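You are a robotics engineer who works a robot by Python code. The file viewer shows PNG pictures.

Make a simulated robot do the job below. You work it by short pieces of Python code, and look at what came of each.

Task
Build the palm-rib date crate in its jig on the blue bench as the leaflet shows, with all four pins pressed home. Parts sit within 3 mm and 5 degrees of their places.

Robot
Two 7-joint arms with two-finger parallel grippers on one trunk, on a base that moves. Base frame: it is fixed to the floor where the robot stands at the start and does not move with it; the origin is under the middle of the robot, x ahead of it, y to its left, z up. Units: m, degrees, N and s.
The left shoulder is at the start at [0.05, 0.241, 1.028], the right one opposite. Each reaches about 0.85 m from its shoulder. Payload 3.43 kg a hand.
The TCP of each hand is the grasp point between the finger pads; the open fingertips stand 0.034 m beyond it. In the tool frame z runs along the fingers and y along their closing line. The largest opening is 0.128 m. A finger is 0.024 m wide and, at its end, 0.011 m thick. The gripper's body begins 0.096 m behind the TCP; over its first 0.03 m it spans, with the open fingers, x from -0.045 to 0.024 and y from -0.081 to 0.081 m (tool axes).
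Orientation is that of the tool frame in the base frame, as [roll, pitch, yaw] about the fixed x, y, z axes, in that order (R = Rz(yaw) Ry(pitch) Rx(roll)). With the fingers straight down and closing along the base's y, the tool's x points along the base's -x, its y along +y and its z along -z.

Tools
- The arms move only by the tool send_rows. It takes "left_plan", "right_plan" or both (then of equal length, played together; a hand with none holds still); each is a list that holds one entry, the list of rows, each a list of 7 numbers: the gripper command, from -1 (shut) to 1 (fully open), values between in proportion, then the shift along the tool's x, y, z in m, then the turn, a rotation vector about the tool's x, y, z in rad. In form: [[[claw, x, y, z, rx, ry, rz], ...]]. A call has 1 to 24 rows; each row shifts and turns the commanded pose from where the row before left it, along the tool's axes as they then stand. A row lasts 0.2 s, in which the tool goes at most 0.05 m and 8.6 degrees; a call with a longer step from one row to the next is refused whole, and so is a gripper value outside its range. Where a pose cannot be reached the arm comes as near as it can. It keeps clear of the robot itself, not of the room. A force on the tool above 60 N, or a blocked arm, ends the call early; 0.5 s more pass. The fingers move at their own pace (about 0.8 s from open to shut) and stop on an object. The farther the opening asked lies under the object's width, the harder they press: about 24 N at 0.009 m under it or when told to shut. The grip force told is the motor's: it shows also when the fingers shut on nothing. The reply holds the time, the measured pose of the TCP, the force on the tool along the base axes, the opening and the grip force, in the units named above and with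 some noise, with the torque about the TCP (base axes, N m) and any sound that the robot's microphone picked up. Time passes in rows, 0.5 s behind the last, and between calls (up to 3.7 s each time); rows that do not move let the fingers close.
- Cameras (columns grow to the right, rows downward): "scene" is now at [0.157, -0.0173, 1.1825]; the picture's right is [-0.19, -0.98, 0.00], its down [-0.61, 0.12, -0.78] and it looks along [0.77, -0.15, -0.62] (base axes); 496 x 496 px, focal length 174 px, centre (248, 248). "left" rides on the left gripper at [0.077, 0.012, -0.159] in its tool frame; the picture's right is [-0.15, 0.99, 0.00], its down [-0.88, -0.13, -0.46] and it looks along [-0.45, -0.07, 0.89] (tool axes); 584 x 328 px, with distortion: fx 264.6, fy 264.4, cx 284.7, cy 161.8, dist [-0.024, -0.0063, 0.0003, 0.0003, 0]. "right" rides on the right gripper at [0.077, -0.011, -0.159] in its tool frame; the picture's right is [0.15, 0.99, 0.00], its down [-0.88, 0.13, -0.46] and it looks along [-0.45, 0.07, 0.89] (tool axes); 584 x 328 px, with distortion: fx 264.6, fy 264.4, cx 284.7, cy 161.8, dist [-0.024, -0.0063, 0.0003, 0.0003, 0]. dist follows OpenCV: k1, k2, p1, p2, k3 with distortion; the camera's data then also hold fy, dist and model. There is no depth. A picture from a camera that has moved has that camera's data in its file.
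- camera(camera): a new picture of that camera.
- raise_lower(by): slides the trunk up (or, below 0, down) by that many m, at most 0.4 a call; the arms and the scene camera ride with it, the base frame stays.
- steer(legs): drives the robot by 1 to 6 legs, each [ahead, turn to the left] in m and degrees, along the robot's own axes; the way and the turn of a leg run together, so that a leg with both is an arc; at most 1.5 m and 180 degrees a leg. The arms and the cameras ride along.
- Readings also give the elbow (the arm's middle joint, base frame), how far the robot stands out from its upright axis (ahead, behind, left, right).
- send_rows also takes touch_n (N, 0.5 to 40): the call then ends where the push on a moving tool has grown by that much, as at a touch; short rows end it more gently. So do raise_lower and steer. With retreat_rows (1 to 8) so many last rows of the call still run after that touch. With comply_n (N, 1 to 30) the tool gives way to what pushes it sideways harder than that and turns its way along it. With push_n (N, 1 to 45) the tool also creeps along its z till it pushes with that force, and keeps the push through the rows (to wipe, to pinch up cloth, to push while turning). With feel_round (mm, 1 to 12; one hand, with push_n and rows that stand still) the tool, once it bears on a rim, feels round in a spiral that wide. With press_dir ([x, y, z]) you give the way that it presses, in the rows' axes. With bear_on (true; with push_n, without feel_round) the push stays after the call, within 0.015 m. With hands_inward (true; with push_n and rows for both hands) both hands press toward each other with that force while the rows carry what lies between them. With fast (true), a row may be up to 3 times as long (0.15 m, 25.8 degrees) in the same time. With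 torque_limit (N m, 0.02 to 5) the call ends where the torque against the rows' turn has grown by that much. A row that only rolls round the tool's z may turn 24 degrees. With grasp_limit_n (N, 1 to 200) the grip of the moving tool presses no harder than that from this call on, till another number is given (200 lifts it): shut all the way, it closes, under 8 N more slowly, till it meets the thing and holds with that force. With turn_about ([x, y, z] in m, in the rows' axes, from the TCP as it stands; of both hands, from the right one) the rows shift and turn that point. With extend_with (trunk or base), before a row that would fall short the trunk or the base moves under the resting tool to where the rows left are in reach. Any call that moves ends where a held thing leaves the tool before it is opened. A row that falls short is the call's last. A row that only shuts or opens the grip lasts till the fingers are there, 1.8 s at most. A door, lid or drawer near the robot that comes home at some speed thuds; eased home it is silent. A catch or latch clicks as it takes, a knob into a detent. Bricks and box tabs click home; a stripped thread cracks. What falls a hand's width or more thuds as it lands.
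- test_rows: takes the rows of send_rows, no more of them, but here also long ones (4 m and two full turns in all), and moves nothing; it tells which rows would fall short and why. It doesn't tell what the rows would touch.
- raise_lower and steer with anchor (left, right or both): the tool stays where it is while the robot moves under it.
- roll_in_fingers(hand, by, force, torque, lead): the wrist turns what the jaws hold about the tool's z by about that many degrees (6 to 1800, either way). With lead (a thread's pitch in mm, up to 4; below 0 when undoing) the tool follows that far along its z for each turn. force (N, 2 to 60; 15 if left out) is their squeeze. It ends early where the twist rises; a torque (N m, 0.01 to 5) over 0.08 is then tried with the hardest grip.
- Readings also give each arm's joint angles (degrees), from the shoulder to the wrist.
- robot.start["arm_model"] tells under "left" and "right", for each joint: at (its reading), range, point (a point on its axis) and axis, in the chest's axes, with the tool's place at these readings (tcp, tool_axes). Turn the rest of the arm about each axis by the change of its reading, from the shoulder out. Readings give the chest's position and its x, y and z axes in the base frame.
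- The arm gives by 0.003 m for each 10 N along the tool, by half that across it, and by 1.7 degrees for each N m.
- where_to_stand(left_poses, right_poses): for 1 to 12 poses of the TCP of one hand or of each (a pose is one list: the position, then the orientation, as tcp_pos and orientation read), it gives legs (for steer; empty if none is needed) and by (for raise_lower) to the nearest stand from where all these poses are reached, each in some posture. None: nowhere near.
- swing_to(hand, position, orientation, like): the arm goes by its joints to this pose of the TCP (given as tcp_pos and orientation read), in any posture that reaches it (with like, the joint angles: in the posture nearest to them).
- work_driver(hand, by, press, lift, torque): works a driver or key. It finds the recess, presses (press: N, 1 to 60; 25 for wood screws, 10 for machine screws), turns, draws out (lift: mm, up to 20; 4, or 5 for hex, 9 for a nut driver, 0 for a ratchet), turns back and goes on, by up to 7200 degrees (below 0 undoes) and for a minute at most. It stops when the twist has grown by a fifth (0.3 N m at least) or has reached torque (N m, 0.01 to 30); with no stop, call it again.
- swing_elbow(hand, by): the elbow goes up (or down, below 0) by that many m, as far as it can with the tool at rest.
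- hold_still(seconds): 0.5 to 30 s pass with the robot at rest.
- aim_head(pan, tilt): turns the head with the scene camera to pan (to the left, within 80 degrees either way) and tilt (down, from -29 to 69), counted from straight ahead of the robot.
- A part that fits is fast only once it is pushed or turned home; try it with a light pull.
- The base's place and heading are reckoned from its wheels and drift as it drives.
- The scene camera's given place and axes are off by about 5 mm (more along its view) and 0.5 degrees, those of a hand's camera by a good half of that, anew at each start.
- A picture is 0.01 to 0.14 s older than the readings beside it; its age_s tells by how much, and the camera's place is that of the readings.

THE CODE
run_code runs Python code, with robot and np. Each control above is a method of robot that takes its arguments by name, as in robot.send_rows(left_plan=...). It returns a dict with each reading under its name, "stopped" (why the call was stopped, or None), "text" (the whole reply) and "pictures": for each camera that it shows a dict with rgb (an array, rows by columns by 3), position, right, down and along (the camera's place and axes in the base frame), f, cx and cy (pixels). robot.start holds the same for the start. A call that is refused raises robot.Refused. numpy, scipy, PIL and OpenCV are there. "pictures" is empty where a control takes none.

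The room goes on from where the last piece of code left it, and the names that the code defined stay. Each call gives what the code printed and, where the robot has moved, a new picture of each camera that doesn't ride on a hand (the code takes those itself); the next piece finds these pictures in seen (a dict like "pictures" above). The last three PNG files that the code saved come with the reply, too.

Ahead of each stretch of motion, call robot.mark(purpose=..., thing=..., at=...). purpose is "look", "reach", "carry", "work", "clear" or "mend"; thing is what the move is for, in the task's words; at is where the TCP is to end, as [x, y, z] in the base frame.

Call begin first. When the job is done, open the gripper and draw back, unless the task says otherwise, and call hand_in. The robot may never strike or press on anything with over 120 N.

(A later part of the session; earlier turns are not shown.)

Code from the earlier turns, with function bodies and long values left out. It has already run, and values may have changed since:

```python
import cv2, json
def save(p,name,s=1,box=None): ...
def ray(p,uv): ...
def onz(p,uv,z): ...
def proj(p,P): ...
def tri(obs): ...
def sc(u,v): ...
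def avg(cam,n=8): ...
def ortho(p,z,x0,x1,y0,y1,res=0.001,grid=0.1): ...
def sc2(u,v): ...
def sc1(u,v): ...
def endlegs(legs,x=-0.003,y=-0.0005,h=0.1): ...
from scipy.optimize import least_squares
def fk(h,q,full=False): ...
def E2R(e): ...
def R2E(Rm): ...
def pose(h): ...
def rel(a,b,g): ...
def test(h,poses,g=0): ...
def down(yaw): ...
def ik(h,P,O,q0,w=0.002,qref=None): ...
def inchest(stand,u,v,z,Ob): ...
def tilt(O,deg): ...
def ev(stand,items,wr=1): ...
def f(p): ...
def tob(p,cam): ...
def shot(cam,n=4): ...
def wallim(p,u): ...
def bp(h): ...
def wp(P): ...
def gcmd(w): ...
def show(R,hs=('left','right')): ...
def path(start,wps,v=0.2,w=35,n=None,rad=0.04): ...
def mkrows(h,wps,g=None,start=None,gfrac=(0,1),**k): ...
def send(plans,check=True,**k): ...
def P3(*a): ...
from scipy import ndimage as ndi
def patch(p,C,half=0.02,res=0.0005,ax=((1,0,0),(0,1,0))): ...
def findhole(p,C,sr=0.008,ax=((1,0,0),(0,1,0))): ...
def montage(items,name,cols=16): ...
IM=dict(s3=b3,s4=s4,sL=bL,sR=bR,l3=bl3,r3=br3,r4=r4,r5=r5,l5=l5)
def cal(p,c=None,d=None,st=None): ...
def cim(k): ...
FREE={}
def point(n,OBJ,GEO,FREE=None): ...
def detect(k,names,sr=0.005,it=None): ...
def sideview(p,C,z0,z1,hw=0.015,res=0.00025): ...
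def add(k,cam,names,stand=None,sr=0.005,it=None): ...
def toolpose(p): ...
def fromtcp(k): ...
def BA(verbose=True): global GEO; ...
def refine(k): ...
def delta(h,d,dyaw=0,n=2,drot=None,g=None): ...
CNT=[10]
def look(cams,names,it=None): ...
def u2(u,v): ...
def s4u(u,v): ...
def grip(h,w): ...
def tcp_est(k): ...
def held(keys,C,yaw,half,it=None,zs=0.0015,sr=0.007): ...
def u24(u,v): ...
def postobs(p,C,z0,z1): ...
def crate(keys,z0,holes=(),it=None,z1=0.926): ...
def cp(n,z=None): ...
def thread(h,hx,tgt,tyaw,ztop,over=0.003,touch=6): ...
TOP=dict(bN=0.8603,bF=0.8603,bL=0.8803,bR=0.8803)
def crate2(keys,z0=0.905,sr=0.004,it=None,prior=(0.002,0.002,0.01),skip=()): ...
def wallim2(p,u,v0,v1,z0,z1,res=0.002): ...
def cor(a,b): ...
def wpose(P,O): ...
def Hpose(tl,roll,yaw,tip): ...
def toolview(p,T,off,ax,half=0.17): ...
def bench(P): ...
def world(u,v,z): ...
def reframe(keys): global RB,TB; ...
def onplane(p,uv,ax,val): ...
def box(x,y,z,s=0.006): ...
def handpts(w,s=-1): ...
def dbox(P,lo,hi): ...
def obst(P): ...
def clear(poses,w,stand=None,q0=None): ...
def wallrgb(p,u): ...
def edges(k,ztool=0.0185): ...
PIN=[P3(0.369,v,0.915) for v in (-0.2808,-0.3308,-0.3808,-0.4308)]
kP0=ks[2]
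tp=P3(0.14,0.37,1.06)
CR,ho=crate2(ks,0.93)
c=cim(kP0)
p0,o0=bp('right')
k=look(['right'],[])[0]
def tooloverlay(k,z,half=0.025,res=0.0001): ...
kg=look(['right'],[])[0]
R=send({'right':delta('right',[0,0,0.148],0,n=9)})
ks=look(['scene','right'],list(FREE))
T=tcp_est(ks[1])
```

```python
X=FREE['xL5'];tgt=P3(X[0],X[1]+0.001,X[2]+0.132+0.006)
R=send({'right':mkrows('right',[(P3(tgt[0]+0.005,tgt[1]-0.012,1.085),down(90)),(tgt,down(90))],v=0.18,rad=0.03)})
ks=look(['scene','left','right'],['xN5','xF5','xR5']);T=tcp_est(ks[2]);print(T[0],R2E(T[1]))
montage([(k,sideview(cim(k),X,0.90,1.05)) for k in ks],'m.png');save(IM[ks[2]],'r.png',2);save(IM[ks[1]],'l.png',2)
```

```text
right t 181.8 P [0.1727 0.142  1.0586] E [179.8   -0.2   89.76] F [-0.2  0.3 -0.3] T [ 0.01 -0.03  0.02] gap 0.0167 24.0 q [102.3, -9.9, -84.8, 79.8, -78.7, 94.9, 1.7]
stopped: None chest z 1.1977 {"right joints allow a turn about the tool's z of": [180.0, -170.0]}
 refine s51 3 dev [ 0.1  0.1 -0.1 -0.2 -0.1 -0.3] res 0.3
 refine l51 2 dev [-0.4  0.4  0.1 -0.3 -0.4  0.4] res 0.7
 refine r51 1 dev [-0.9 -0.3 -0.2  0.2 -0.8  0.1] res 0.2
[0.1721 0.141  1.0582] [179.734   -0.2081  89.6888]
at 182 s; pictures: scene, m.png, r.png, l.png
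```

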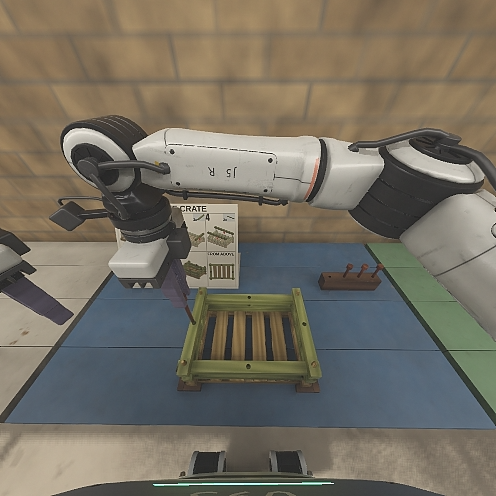

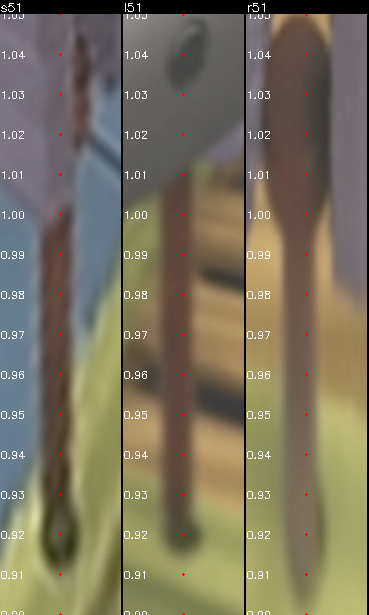

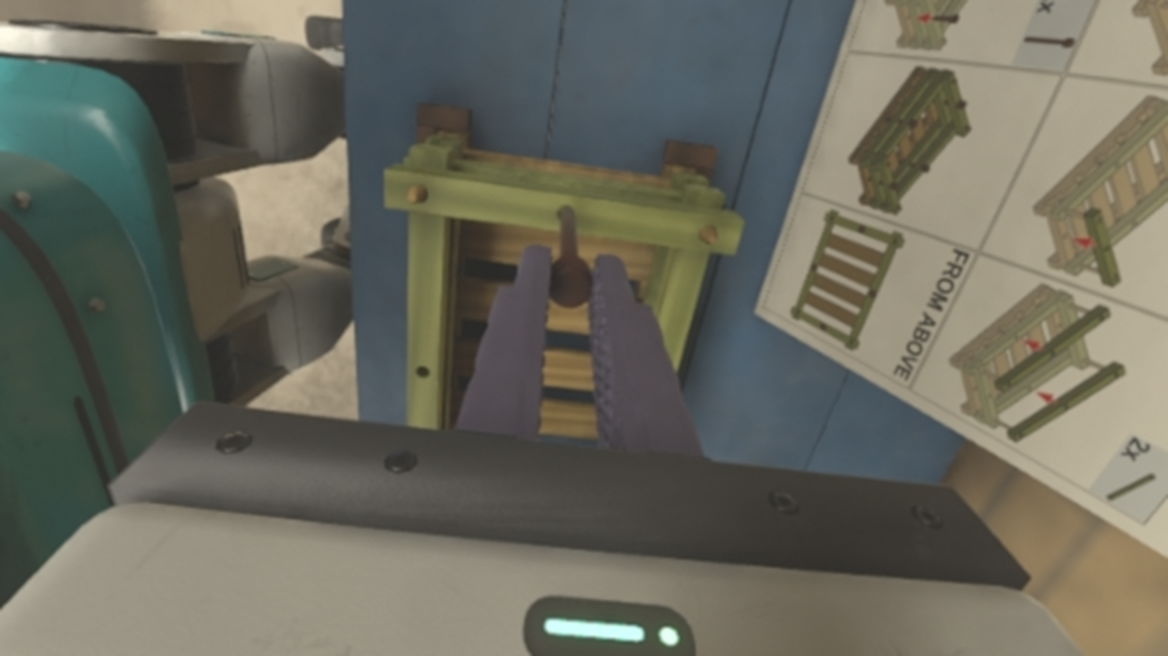

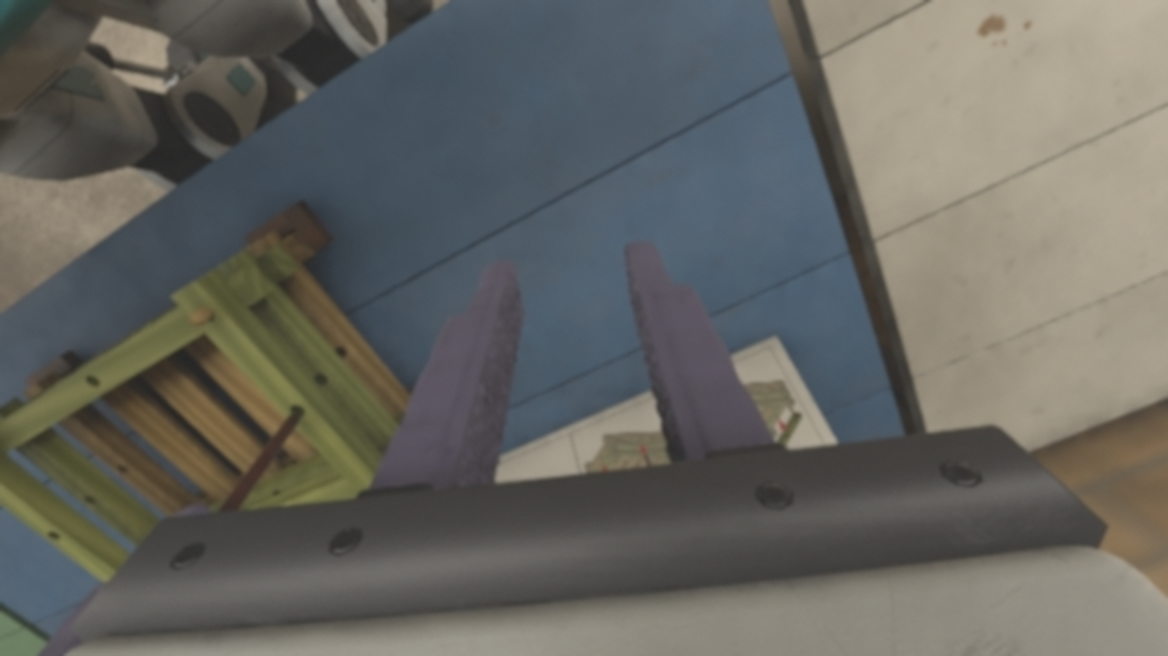

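```python
def pinfit(keys,X,ztip):
    A=[];b=[];s=np.arange(-0.012,0.012,0.0001);dbg=[]
    for k in keys:
        p=cim(k);d=X[:2]-p['position'][:2];d/=np.linalg.norm(d);l=np.array([d[1],-d[0],0]);row=[]
        for dz in (0.015,0.025,0.035,0.045,0.055):
            S,Z=np.meshgrid(s,ztip+dz+np.linspace(-0.006,0.006,13));P=np.r_[X[:2],0]+S.reshape(-1,1)*l+Z.reshape(-1,1)*np.array([0,0,1.]);uv=proj(p,P).astype(np.float32)
            im=cv2.remap(p['rgb'].astype(np.float32),uv[:,0].reshape(S.shape),uv[:,1].reshape(S.shape),cv2.INTER_CUBIC).mean(0)
            g=ndi.gaussian_filter1d(im[:,1],4,order=1);sc=np.sqrt(np.clip(-g[:-80],0,None)*np.clip(g[80:],0,None));i=sc.argmax()
            e1=max(i-10,0)+(-g[max(i-10,0):i+10]).argmax();e2=i+70+g[i+70:i+90].argmax();c=(s[e1]+s[e2])/2;col=im[i+40]
            if sc[i]>0.35 and col[0]>col[1]*1.05: A.append([l[0],l[1],l[0]*dz,l[1]*dz]);b.append(c);row.append(round(float(c*1e3),1))
            else: row.append(None)
        dbg.append((k,l[:2].round(2),row))
    A=np.array(A);b=np.array(b)
    r=least_squares(lambda x:np.r_[(A@x-b)/0.0003,x[2:]/0.008,x[:2]/0.01],np.zeros(4),loss='soft_l1',x_scale=1e-3)
    for d in dbg: print('  ',*d)
    print('tip off mm',(r.x[:2]*1e3).round(1),'lean deg',np.degrees(r.x[2:]).round(2));return r.x
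def feed(x,ztip,zhole,touch=8):
    p,o=bp('right');d=P3(-x[0],-x[1],0);z1=max(0,ztip-zhole-0.003);a=(p+d-[0,0,z1],o);dz=ztip-zhole+0.096+0.001
    return send({'right':mkrows('right',[a],n=2)+mkrows('right',[(p+d-[x[2]*0.05,x[3]*0.05,dz],o)],start=a,n=21)},touch_n=touch)
zt=T[0][2]-0.132;x=pinfit(ks,X,zt);assert np.abs(x[:2]*1e3-[1.0,1.7]).max()<0.8
R=feed(x,zt,X[2]);print(R['text'][-400:])
ks=look(['scene','left','right'],['xN5','xF5','xR5']);T=tcp_est(ks[2]);print(T[0])
montage([(k,sideview(cim(k),X,0.81,0.96)) for k in ks],'m.png');save(IM[ks[1]],'l.png',5,(60,130,260,270))
```

```text
s51 [ 0.57 -0.82] [-1.1, -1.1, -1.1, -1.2, -1.2]
   l51 [-0.93 -0.36] [-1.6, -1.8, None, -1.7, -1.8]
   r51 [-0.99 -0.13] [-1.5, -1.6, -1.8, -1.8, -1.9]
tip off mm [1.1 2.1] lean deg [0.11 0.14]
right t 185.5 P [0.1711 0.1389 1.0016] E [179.9   -0.2   89.76] F [-2.1 -0.6 -5.4] T [-0.    0.14  0.03] gap 0.0167 23.9 q [97.2, -8.9, -89.7, 82.9, -82.9, 89.9, 2.8]
stopped: stopped in row 15 (right hand): the force on the tool changed by as much as was asked; the commanded pose now lies on the row's line, as far along as the tool got chest z 1.1976 {"right joints allow a turn about the tool's z of": [170.0, -170.0], 'stopped in row 15 (right hand)': "the force on the tool changed by as much as was asked; the commanded pose now lies on the row's line, as far along as the tool got"}
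t x, y, heading: [0.3192, -0.198, -8.4]
stands out: [0.426, 0.28, 0.609, 0.299]
chest position: [0.3172, -0.1977, 1.1976]
chest axes: [[0.9896, -0.1439, -0.0001], [0.1439, 0.9896, -0.0001], [0.0001, 0.0, 1.0]]
head pan, tilt: [0.1, 42.1]
stopped in row 15 (right hand): the force on the tool changed by as much as was asked; the commanded pose now lies on the row's line, as far along as the tool got
 refine s52 3 dev [-0.1  0.1 -0.  -0.2 -0.1 -0.2] res 0.3
 refine l52 2 dev [-0.2  0.2  0.1 -0.3 -0.4  0.6] res 0.6
 refine r52 1 dev [ 0.2  0.5 -0.  -0.3  0.1 -0.1] res 0.1
[0.1719 0.1384 1.0017]
at 185 s; pictures: scene, m.png, l.png
```

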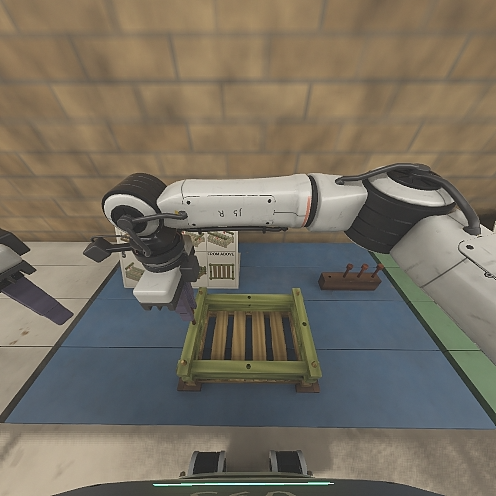

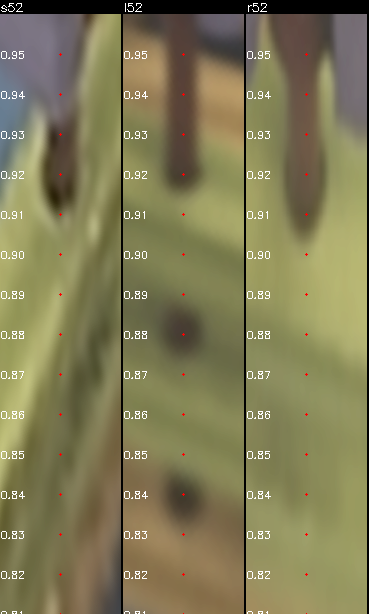

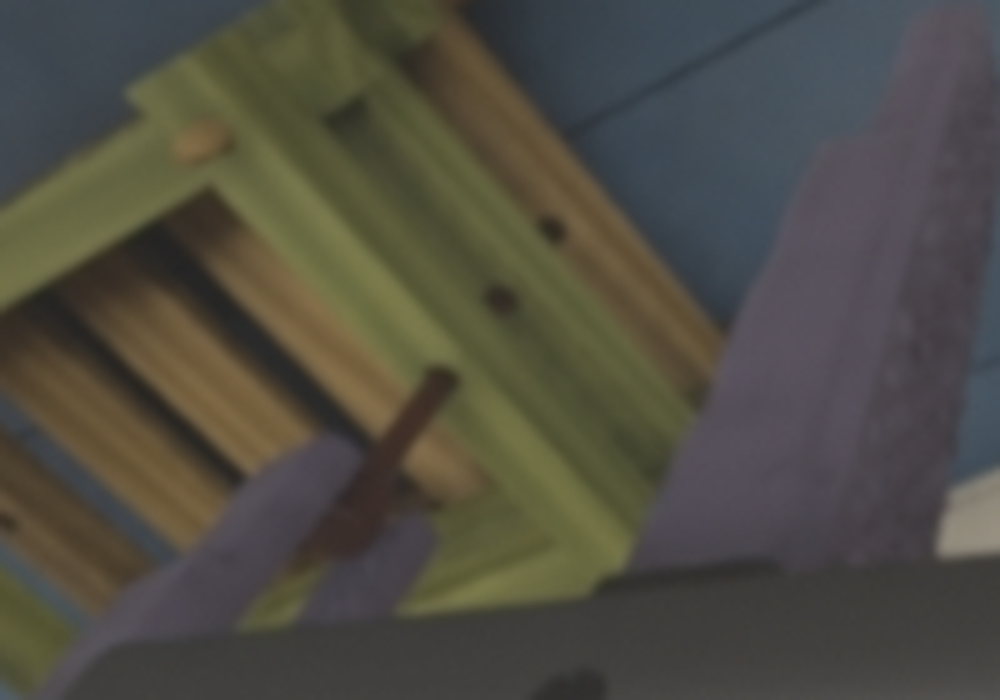

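```python
robot.mark(purpose='work',thing='first pin',at=wp(X+[0,0,0.036]))
R=send({'right':delta('right',[-0.0004,0,-0.048],0,n=12)},touch_n=25)
ks=look(['scene','left','right'],['xN5','xF5','xR5']);T=tcp_est(ks[2]);print(T[0])
montage([(k,sideview(cim(k),X,0.81,0.96)) for k in ks]+[('r',tooloverlay(ks[2],0.022)[::2,::2])],'m.png');save(IM[ks[1]],'l.png',5,(60,130,260,270))
```

```text
right t 188.4 P [0.1706 0.1387 0.962 ] E [179.9   -0.5   89.76] F [-1.   0.7  8. ] T [0.02 0.06 0.01] gap 0.0167 23.6 q [93.4, -8.9, -93.4, 83.7, -86.3, 86.0, 3.4]
stopped: None chest z 1.1977 {"right joints allow a turn about the tool's z of": [170.0, -170.0]}
 refine s53 3 dev [ 0.   0.1  0.1 -0.1 -0.  -0.2] res 0.2
 refine l53 1 dev [ 0.1  0.2  0.  -0.1  0.1 -0.1] res 0.0
[0.1713 0.1387 0.961 ]
at 188 s; pictures: scene, m.png, l.png
```

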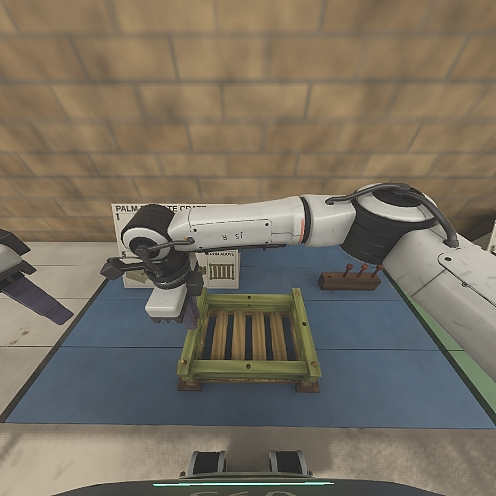

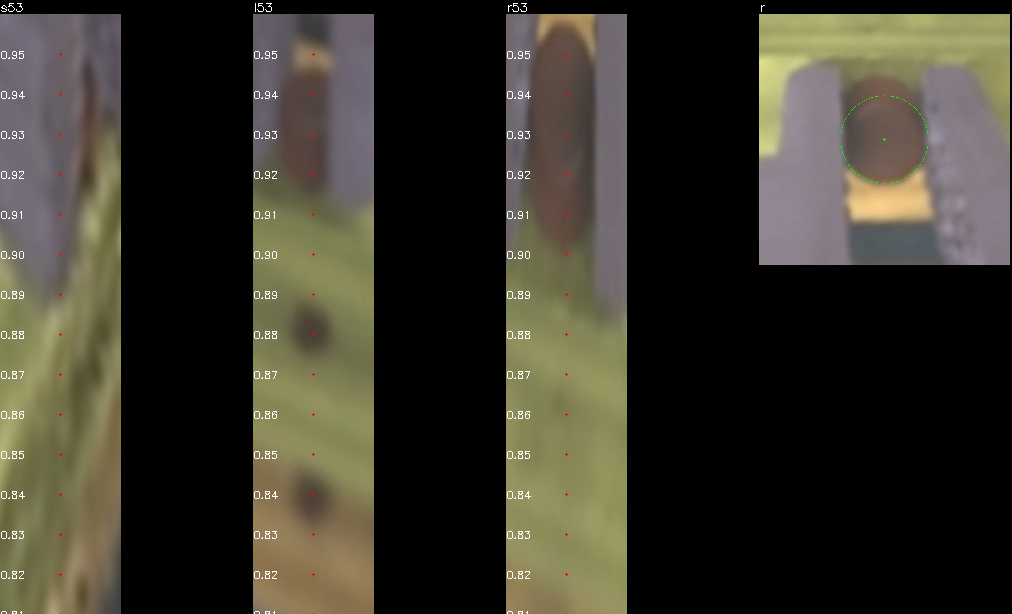

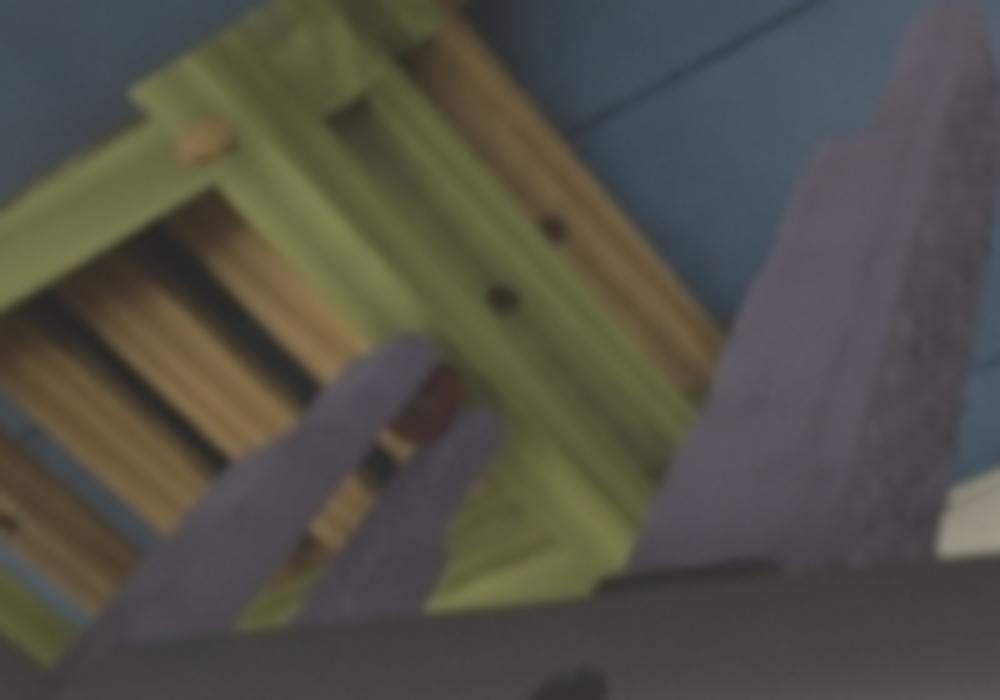

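```python
R=send({'right':[[-1,0,0,0,0,0,0]]*7},push_n=22,check=False);print(R['text'][-500:])
ks=look(['scene','left','right'],['xN5','xF5','xR5']);T=tcp_est(ks[2]);print(T[0])
montage([(k,sideview(cim(k),X,0.81,0.96)) for k in ks]+[('r',tooloverlay(ks[2],0.022))],'m.png')
```

```text
right t 189.9 P [0.1717 0.1394 0.9546] E [180.    -0.4   89.76] F [-2.4 -1.8 23.9] T [-0.07  0.24  0.01] gap 0.017 23.7 q [92.6, -9.2, -94.1, 83.2, -86.8, 85.4, 3.1]
stopped: None chest z 1.1973 {'left_mean force': [-0.08, 0.05, -0.22], 'right_mean force': [-2.1, -0.17, 15.14], "right joints allow a turn about the tool's z of": [170.0, -170.0], 'heard': 'snap'}
 0.017
right_gripper_force: 23.7
right_joint angles: [92.6, -9.2, -94.1, 83.2, -86.8, 85.4, 3.1]
right_elbow: [0.6431, -0.4196, 1.2113]
right joints allow a turn about the tool's z of: [170.0, -170.0]
trunk travel left (down, up): [-0.369, 0.032]
robot x, y, heading: [0.3192, -0.198, -8.4]
stands out: [0.426, 0.28, 0.609, 0.3]
chest position: [0.316, -0.1976, 1.1973]
chest axes: [[0.9896, -0.1439, 0.0015], [0.1439, 0.9896, 0.0006], [-0.0016, -0.0004, 1.0]]
head pan, tilt: [0.1, 42.1]
heard: snap
 refine s54 3 dev [ 0.   0.1  0.4 -0.1 -0.  -0.1] res 0.4
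 refine l54 1 dev [ 0.4 -0.6  0.4  0.5  0.5  0.4] res 0.2
[0.1714 0.1385 0.9538]
at 190 s; pictures: scene
```

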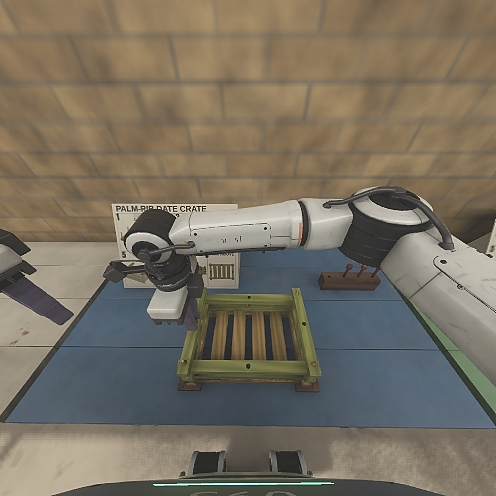

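```python
R=robot.hold_still(seconds=0.5);show(R,['right'])
```

```text
right t 190.4 P [0.1716 0.1395 0.9546] E [180.    -0.4   89.76] F [-3.3 -1.6 22.7] T [-0.1   0.23  0.04] gap 0.017 23.4 q [92.6, -9.2, -94.1, 83.1, -86.8, 85.5, 3.0]
stopped: None chest z 1.1973 {'left_mean force': [0.01, 0.12, -0.29], 'right_mean force': [-2.45, -0.94, 22.66]}
at 190 s; pictures: scene
```

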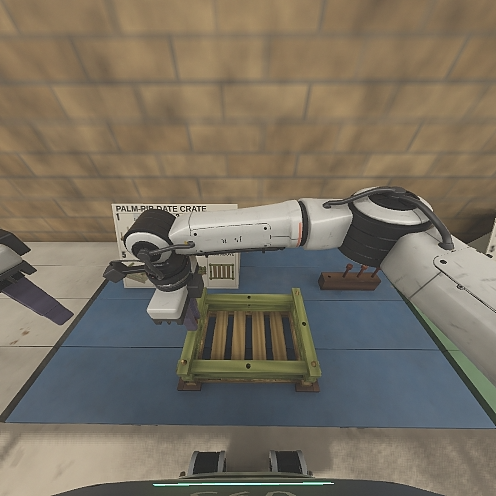

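View /workdir/runs/start0/m.png

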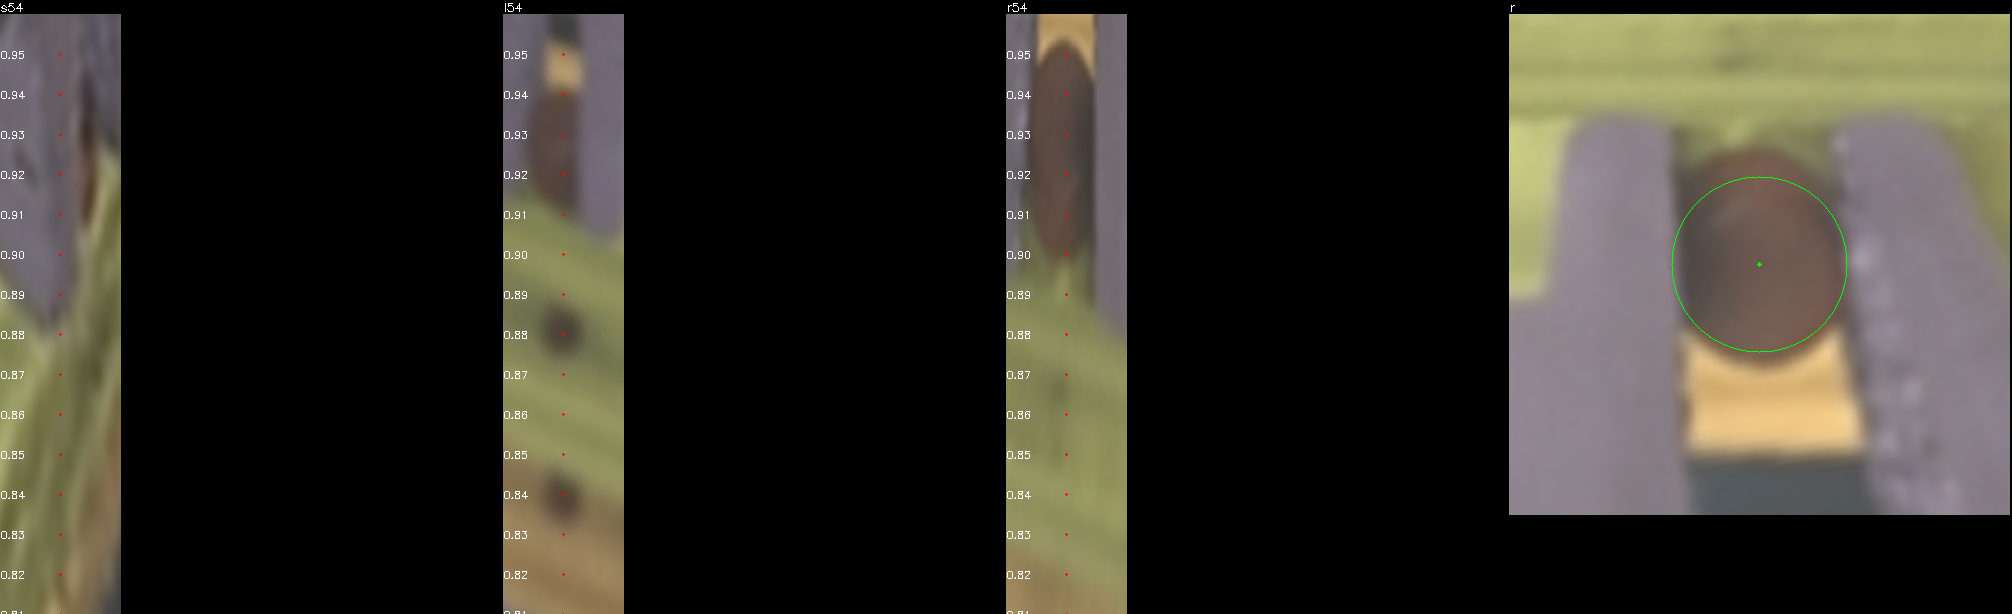

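```python
R=send({'right':delta('right',[0,0,0.005],0,n=2)},check=False)
print(tcp_est(look(['right'],[])[0])[0])
```

```text
right t 191.2 P [0.1716 0.1395 0.9546] E [179.9   -0.3   89.76] F [-0.6  0.5 10. ] T [-0.06  0.14  0.04] gap 0.0164 24.0 q [92.8, -9.2, -94.1, 83.4, -86.8, 85.5, 3.3]
stopped: None chest z 1.1973 {"right joints allow a turn about the tool's z of": [170.0, -170.0]}
[0.1724 0.138  0.9545]
at 191 s; pictures: scene
```

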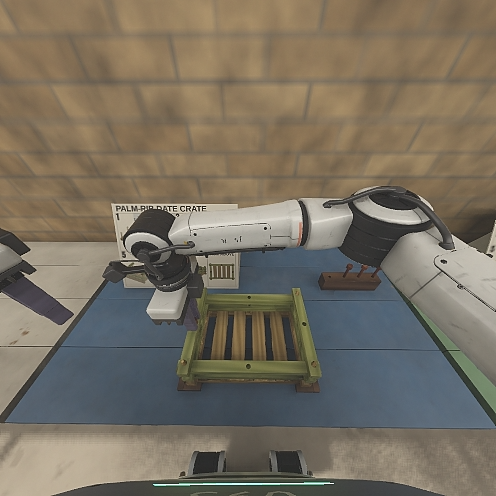

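```python
R=send({'right':delta('right',[0,0,0.0052],0,n=2)},check=False)
print(tcp_est(look(['right'],[])[0])[0])
def nextpin(i,prev,name):
    p0,o0=bp('right')
    robot.mark(purpose='clear',thing=prev,at=wp([p0[0],p0[1],1.0]))
    send({'right':[grip('right',0.034)]},check=False)
    robot.mark(purpose='reach',thing=name,at=wp(PIN[i]+[0,0,0.023]))
    p0,o0=bp('right')
    send({'right':mkrows('right',[(P3(p0[0],p0[1],1.003),o0),(PIN[i]+[0,0,0.088],down(90)),(PIN[i]+[0,0,0.050],down(90))],v=0.19,rad=0.028)})
nextpin(1,'first pin','second pin')
ks=look(['scene','left','right'],[]);CR,ho=crate2(ks[:2],0.93,skip=('bL',));T=tcp_est(ks[2]);print(T[0])
montage([(k,sideview(cim(k),cp('bL'),0.88,0.96)) for k in ks[:2]]+[('r',tooloverlay(ks[2],T[0][2]-0.915))],'m.png');save(IM[ks[1]],'l.png',5,(60,130,260,270))
```

```text
right t 191.8 P [0.1717 0.1394 0.9546] E [-180.     -0.4    89.76] F [-1.9  2.7  1. ] T [ 0.06  0.04 -0.04] gap 0.0164 24.0 q [92.8, -9.0, -94.1, 83.6, -86.8, 85.4, 3.4]
stopped: None chest z 1.1972 {"right joints allow a turn about the tool's z of": [170.0, -170.0]}
[0.1723 0.1378 0.9545]
right t 192.7 P [0.1731 0.1384 0.9541] E [180.    -0.5   89.66] F [-0.1  1.8  1. ] T [ 0.02  0.02 -0.02] gap 0.0344 0.0 q [92.8, -8.7, -94.1, 83.7, -86.8, 85.4, 3.2]
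stopped: None chest z 1.1974 {'left_mean force': [-0.13, 0.03, -0.24], 'right_mean force': [-0.78, 2.03, 0.63], "right joints allow a turn about the tool's z of": [170.0, -170.0]}
right t 196.6 P [ 0.3672 -0.3314  0.9667] E [179.9    0.2   89.76] F [ 0.5 -1.4  0.5] T [-0.02 -0.01 -0.04] gap 0.0344 0.1 q [92.6, 47.8, -92.8, 74.2, -88.4, 89.7, -62.7]
stopped: None chest z 1.1942 {"right joints allow a turn about the tool's z of": [230.0, -100.0]}
crate [0.1703 0.0043] -0.45 sd [0.4 0.4 3.8] [] res []
    s57 bN [0.0853 0.0048 0.9003] [-0.1 -0.2]
    s57 bF [0.2556 0.0032 0.9003] [ 0.4 -0.5]
    s57 bR [ 0.1696 -0.1311  0.9203] [ 0.3 -0.3]
    l57 bN [0.0847 0.0055 0.9003] [-0.7  0.5]
    l57 bR [ 0.1692 -0.1302  0.9203] [-0.   0.6]
[ 0.3669 -0.3304  0.9669]
at 197 s; pictures: scene, m.png, l.png
```

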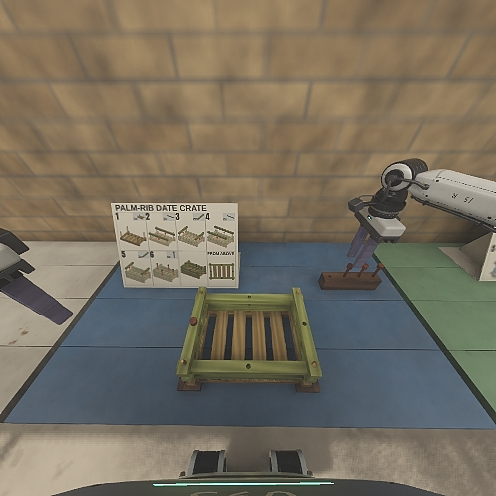

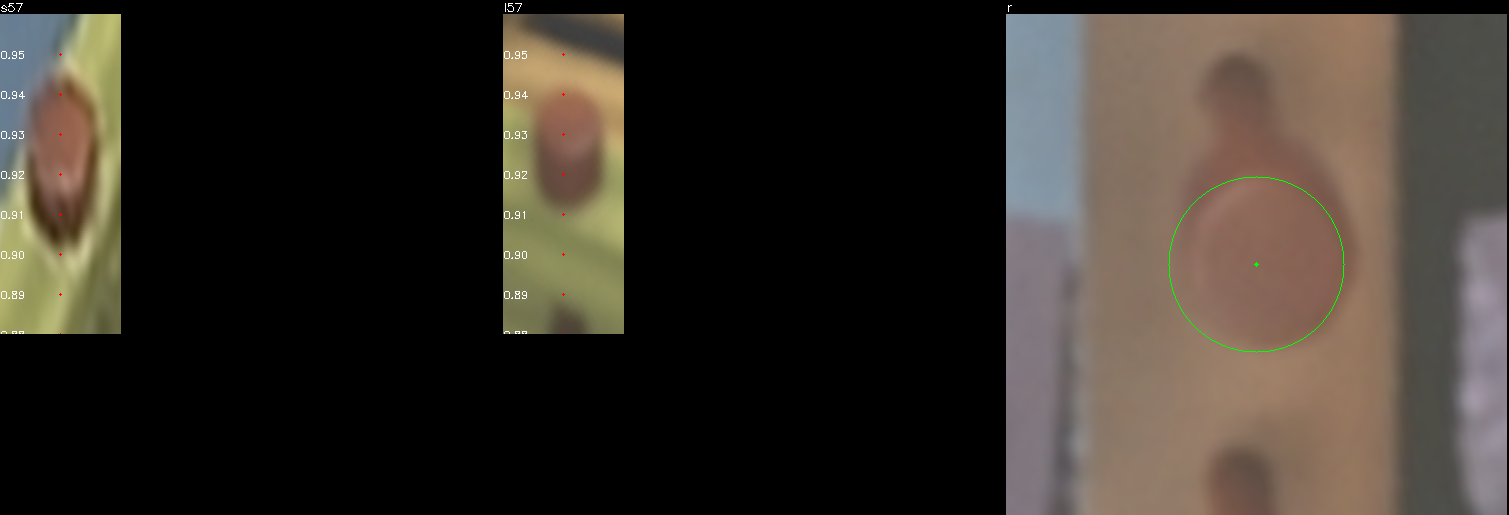

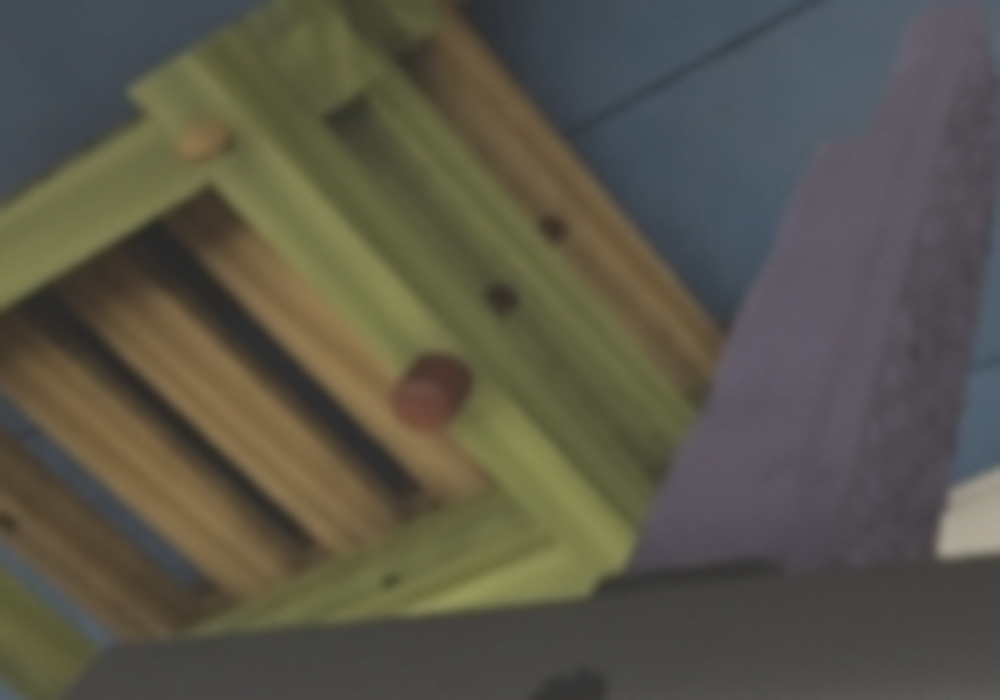

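```python
def setfree(ho):
    FREE.clear()
    for k,n,P in ho:
        if k[0]=='s': FREE['x'+n[1]+'_%d'%CNT[0]]=P
    return {'b'+n[1]:P for n,P in FREE.items()}
def takepin(d,X,name,side):
    global R,ks,T,zt,x
    p0,o0=bp('right')
    R=send({'right':mkrows('right',[(p0+d,down(90))],v=0.06)+[[-1,0,0,0,0,0,0]]});assert 0.014<R['right_finger_gap']<0.020
    kg=look(['right'],[])[0];zg=(tcp_est(kg)[0][2]+bp('right')[0][2])/2;L=0.132+zg-0.9377;print('L',L)
    robot.mark(purpose='carry',thing=name,at=wp(X+[0,0,0.036]))
    p0,o0=bp('right');tgt=P3(X[0],X[1],X[2]+L+0.007)
    R=send({'right':mkrows('right',[(P3(p0[0],p0[1],1.096),o0),(P3(tgt[0],tgt[1],1.092),down(90)),(tgt,down(90))],v=0.18,rad=0.035)})
    ks=look(['scene','left','right'],[n for n in FREE if n[1]!=side]);T=tcp_est(ks[2]);print(T[0],R2E(T[1]))
    zt=T[0][2]-L;x=pinfit(ks,X,zt)
    montage([(k,sideview(cim(k),X,X[2]-0.025,X[2]+0.125)) for k in ks],'m.png');save(IM[ks[2]],'r.png',2)
HX=setfree(ho);X=HX['bF']
takepin(P3(0.0014,0.0003,0.939-0.9668),X,'second pin','F')
```

```text
right t 198.5 P [ 0.3709 -0.332   0.9396] E [179.9    0.3   90.26] F [0.2 0.3 0.2] T [-0.02  0.04  0.  ] gap 0.0165 23.8 q [89.6, 47.4, -93.3, 73.3, -89.5, 86.5, -63.7]
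stopped: None chest z 1.1942 {"right joints allow a turn about the tool's z of": [230.0, -100.0]}
L 0.1330028689850531
right t 202.5 P [0.2534 0.0044 1.0402] E [-179.9     0.     90.16] F [-0.3 -0.1  0.2] T [ 0.04 -0.02  0.  ] gap 0.0165 23.2 q [100.3, 13.2, -88.7, 89.0, -79.8, 93.9, -13.4]
stopped: None chest z 1.1982 {"right joints allow a turn about the tool's z of": [190.0, -160.0]}
 refine s59 2 dev [-0.   0.  -0.1 -0.1  0.   0.1] res 0.1
 refine l59 2 dev [-0.   0.6  0.2 -0.5 -0.1  0.1] res 0.5
 refine r59 2 dev [-0.1 -0.3 -0.1  0.3 -0.1 -0.2] res 0.2
[0.2534 0.0046 1.0405] [-179.8558   -0.0684   90.2415]
   s59 [-0. -1.] [-2.5, -2.5, -2.4, -2.5, -2.4]
   l59 [-0.91 -0.42] [None, None, None, None, None]
   r59 [-0.98 -0.18] [3.1, 3.1, 2.9, 2.7, 2.6]
tip off mm [-3.6  2.5] lean deg [ 0.35 -0.03]
at 203 s; pictures: scene, m.png, r.png
```

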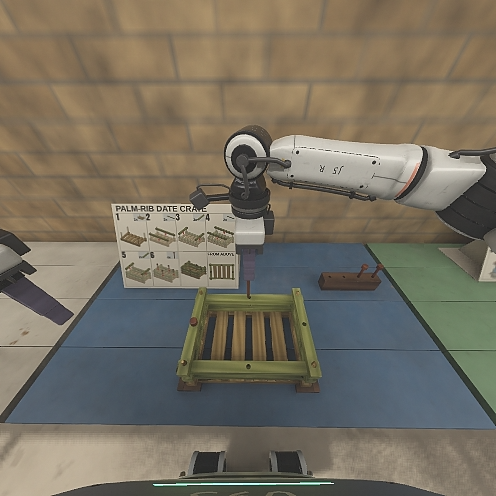

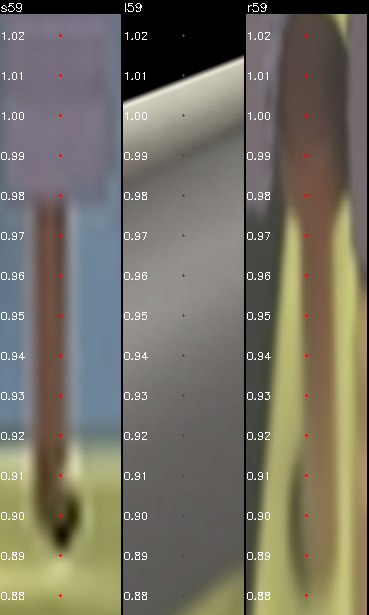

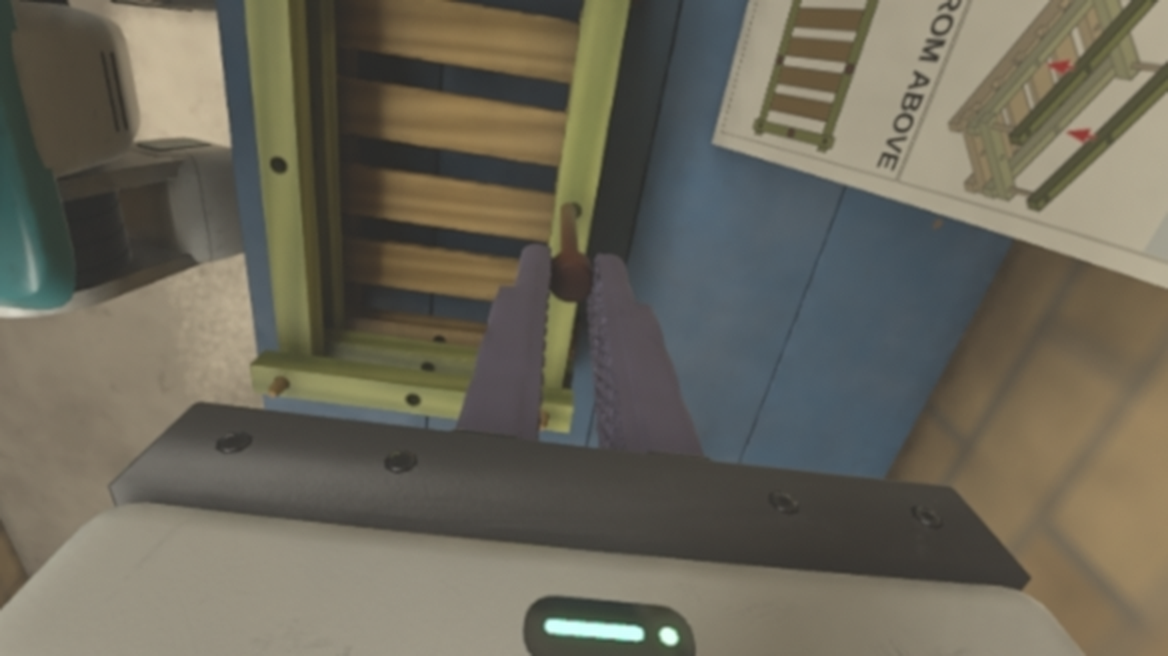

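```python
def align(X,side):
    global R,ks,T,zt,x
    L=T[0][2]-zt
    R=send({'right':delta('right',[-x[0],-x[1],-(zt-X[2]-0.0035)],0,n=2)})
    ks=look(['scene','left','right'],[n for n in FREE if n[1]!=side]);T=tcp_est(ks[2]);print(T[0],R2E(T[1]))
    zt=T[0][2]-L;x=pinfit(ks,X,zt)
    montage([(k,sideview(cim(k),X,X[2]-0.025,X[2]+0.125)) for k in ks],'m.png')
x[0]+=0.0002
align(X,'F')
```

```text
right t 203.2 P [0.258  0.0019 1.037 ] E [-179.9     0.     90.16] F [ 0.8 -1.  -0.6] T [ 0.   -0.02 -0.02] gap 0.0165 24.1 q [100.0, 13.4, -88.9, 88.5, -80.2, 93.7, -14.0]
stopped: None chest z 1.1982 {"right joints allow a turn about the tool's z of": [190.0, -150.0]}
 refine s60 2 dev [-0.   0.  -0.1 -0.1  0.   0.1] res 0.1
 refine l60 2 dev [-0.1  0.6  0.1 -0.5 -0.1  0.1] res 0.4
 refine r60 2 dev [-0.7 -0.7  0.4  0.3 -0.4  0.5] res 0.4
[0.2572 0.0027 1.0381] [-179.904    -0.1173   90.2195]
   s60 [-0. -1.] [-0.5, -0.4, -0.3, -0.2, -0.1]
   l60 [-0.91 -0.42] [None, None, None, None, None]
   r60 [-0.99 -0.14] [-0.4, -0.4, -0.5, -0.7, -0.8]
tip off mm [0.4 0.4] lean deg [ 0.29 -0.21]
at 203 s; pictures: scene, m.png
```

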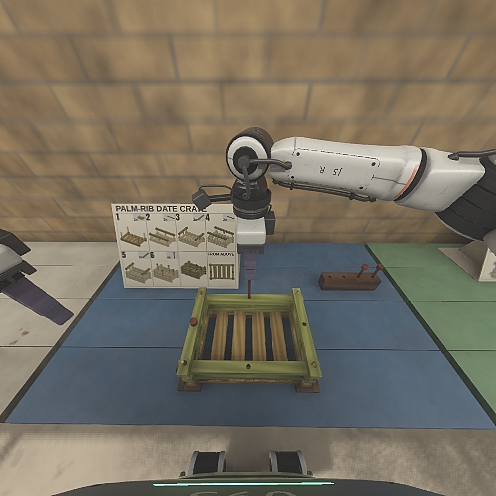

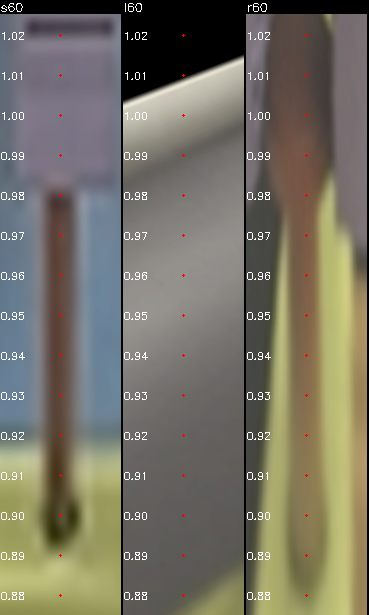

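```python
def drive(X,name):
    global R
    L=T[0][2]-zt;zseat=X[2]+L-0.096
    robot.mark(purpose='work',thing=name,at=wp([X[0],X[1],zseat]))
    R=feed(x,zt,X[2],touch=18);heard=[R.get('heard')]
    left=bp('right')[0][2]-zseat;print('left',left)
    if left>0.009: return False
    R=send({'right':[[-1,0,0,0,0,0,0]]*6},push_n=20,check=False);heard.append(R.get('heard'))
    print('left',bp('right')[0][2]-zseat,heard);return any(h and 'snap' in h for h in heard)
ok=drive(X,'second pin');print(ok)
ks=look(['scene','right'],[]);print(tcp_est(ks[1])[0]);montage([(k,sideview(cim(k),X,0.81,0.96)) for k in ks]+[('r',tooloverlay(ks[1],0.023)[::2,::2])],'m.png')
```

```text
right t 208.2 P [0.2557 0.0028 0.94  ] E [-179.7    -0.2    90.46] F [-2.3  0.1  8.5] T [-0.    0.15 -0.01] gap 0.0165 23.8 q [91.9, 13.7, -96.1, 90.2, -87.8, 84.3, -13.4]
stopped: None chest z 1.1971 {"right joints allow a turn about the tool's z of": [180.0, -150.0]}
left 0.0026971310149466188
right t 209.6 P [0.255  0.0021 0.9333] E [-179.7    -0.6    89.86] F [-3.  -1.1 17.9] T [ 0.    0.16 -0.02] gap 0.0166 24.0 q [91.2, 13.8, -96.4, 90.2, -88.4, 83.5, -13.0]
stopped: None chest z 1.1966 {'left_mean force': [-0.03, -0.18, -0.1], 'right_mean force': [-2.68, 0.05, 14.5], "right joints allow a turn about the tool's z of": [180.0, -150.0], 'heard': 'snap'}
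left -0.0040028689850533095 [None, 'snap']
True
[0.2566 0.0007 0.9324]
at 210 s; pictures: scene, m.png
```

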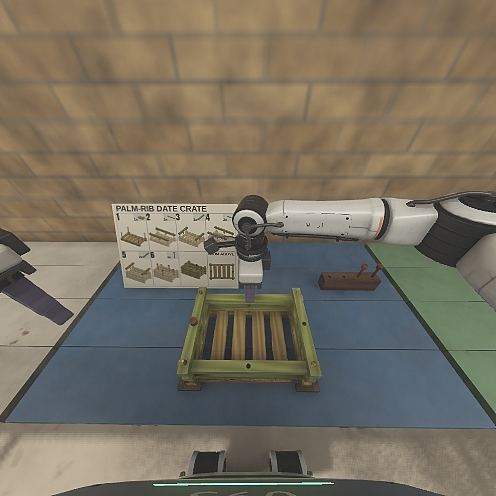

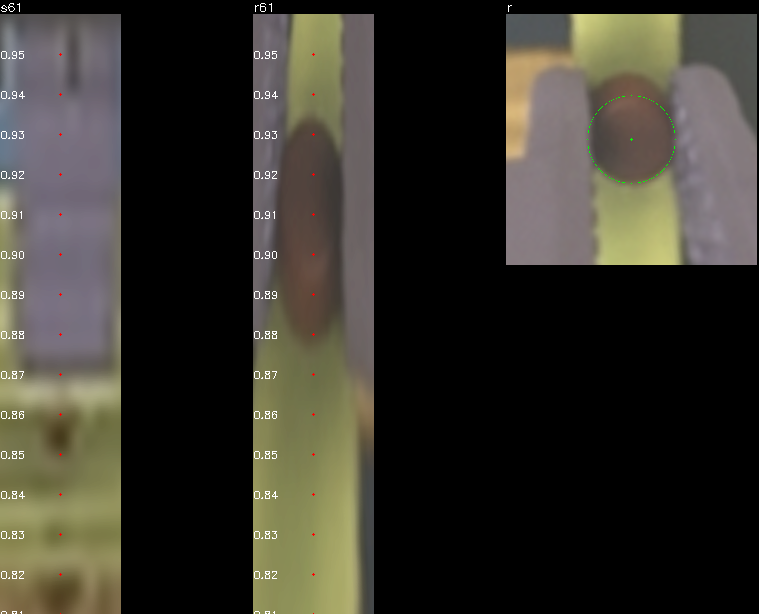

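```python
R=send({'right':delta('right',[0,0,0.0098],0,n=3)},check=False)
nextpin(2,'second pin','third pin')
ks=look(['scene','left','right'],[]);CR,ho=crate2(ks[:2],0.93,skip=('bL','bF'));T=tcp_est(ks[2]);print(T[0])
montage([(k,sideview(cim(k),X,0.86,0.94)) for k in ks[:1]]+[('r',tooloverlay(ks[2],T[0][2]-0.915))],'m.png');save(IM[ks[0]],'s.png',7,(160,280,335,400))
```

```text
right t 210.4 P [0.255  0.0023 0.9333] E [-179.7    -0.5    89.86] F [-2.3  2.1 -2. ] T [ 0.1  -0.03  0.03] gap 0.0163 23.7 q [91.3, 13.9, -96.4, 90.5, -88.4, 83.6, -12.8]
stopped: None chest z 1.1971 {"right joints allow a turn about the tool's z of": [180.0, -150.0]}
right t 211.2 P [ 0.257  -0.0001  0.9349] E [180.     0.    89.96] F [ 0.3 -0.7  0.4] T [ 0.   -0.02 -0.01] gap 0.0346 0.1 q [91.5, 13.8, -96.5, 90.4, -88.6, 83.8, -12.8]
stopped: None chest z 1.1974 {'left_mean force': [-0.42, 0.22, 0.18], 'right_mean force': [-1.37, 2.03, -0.83], "right joints allow a turn about the tool's z of": [180.0, -150.0]}
right t 214.7 P [ 0.3691 -0.381   0.9637] E [-179.9    -0.     90.06] F [-0.5  0.  -0.5] T [-0.03 -0.    0.03] gap 0.0346 0.2 q [92.8, 51.0, -94.0, 69.5, -87.7, 88.9, -70.9]
stopped: None chest z 1.1957 {"right joints allow a turn about the tool's z of": [240.0, -100.0]}
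crate [0.1701 0.0045] -0.28 sd [0.5 0.4 4.4] [] res []
    s62 bN [0.0852 0.0047 0.9003] [ 0.1 -0.2]
    s62 bR [ 0.1698 -0.1311  0.9203] [ 0.3 -0.5]
    l62 bN [0.0847 0.0054 0.9003] [-0.4  0.5]
    l62 bR [ 0.1694 -0.1304  0.9203] [-0.   0.2]
[ 0.3671 -0.381   0.9632]
at 215 s; pictures: scene, m.png, s.png
```

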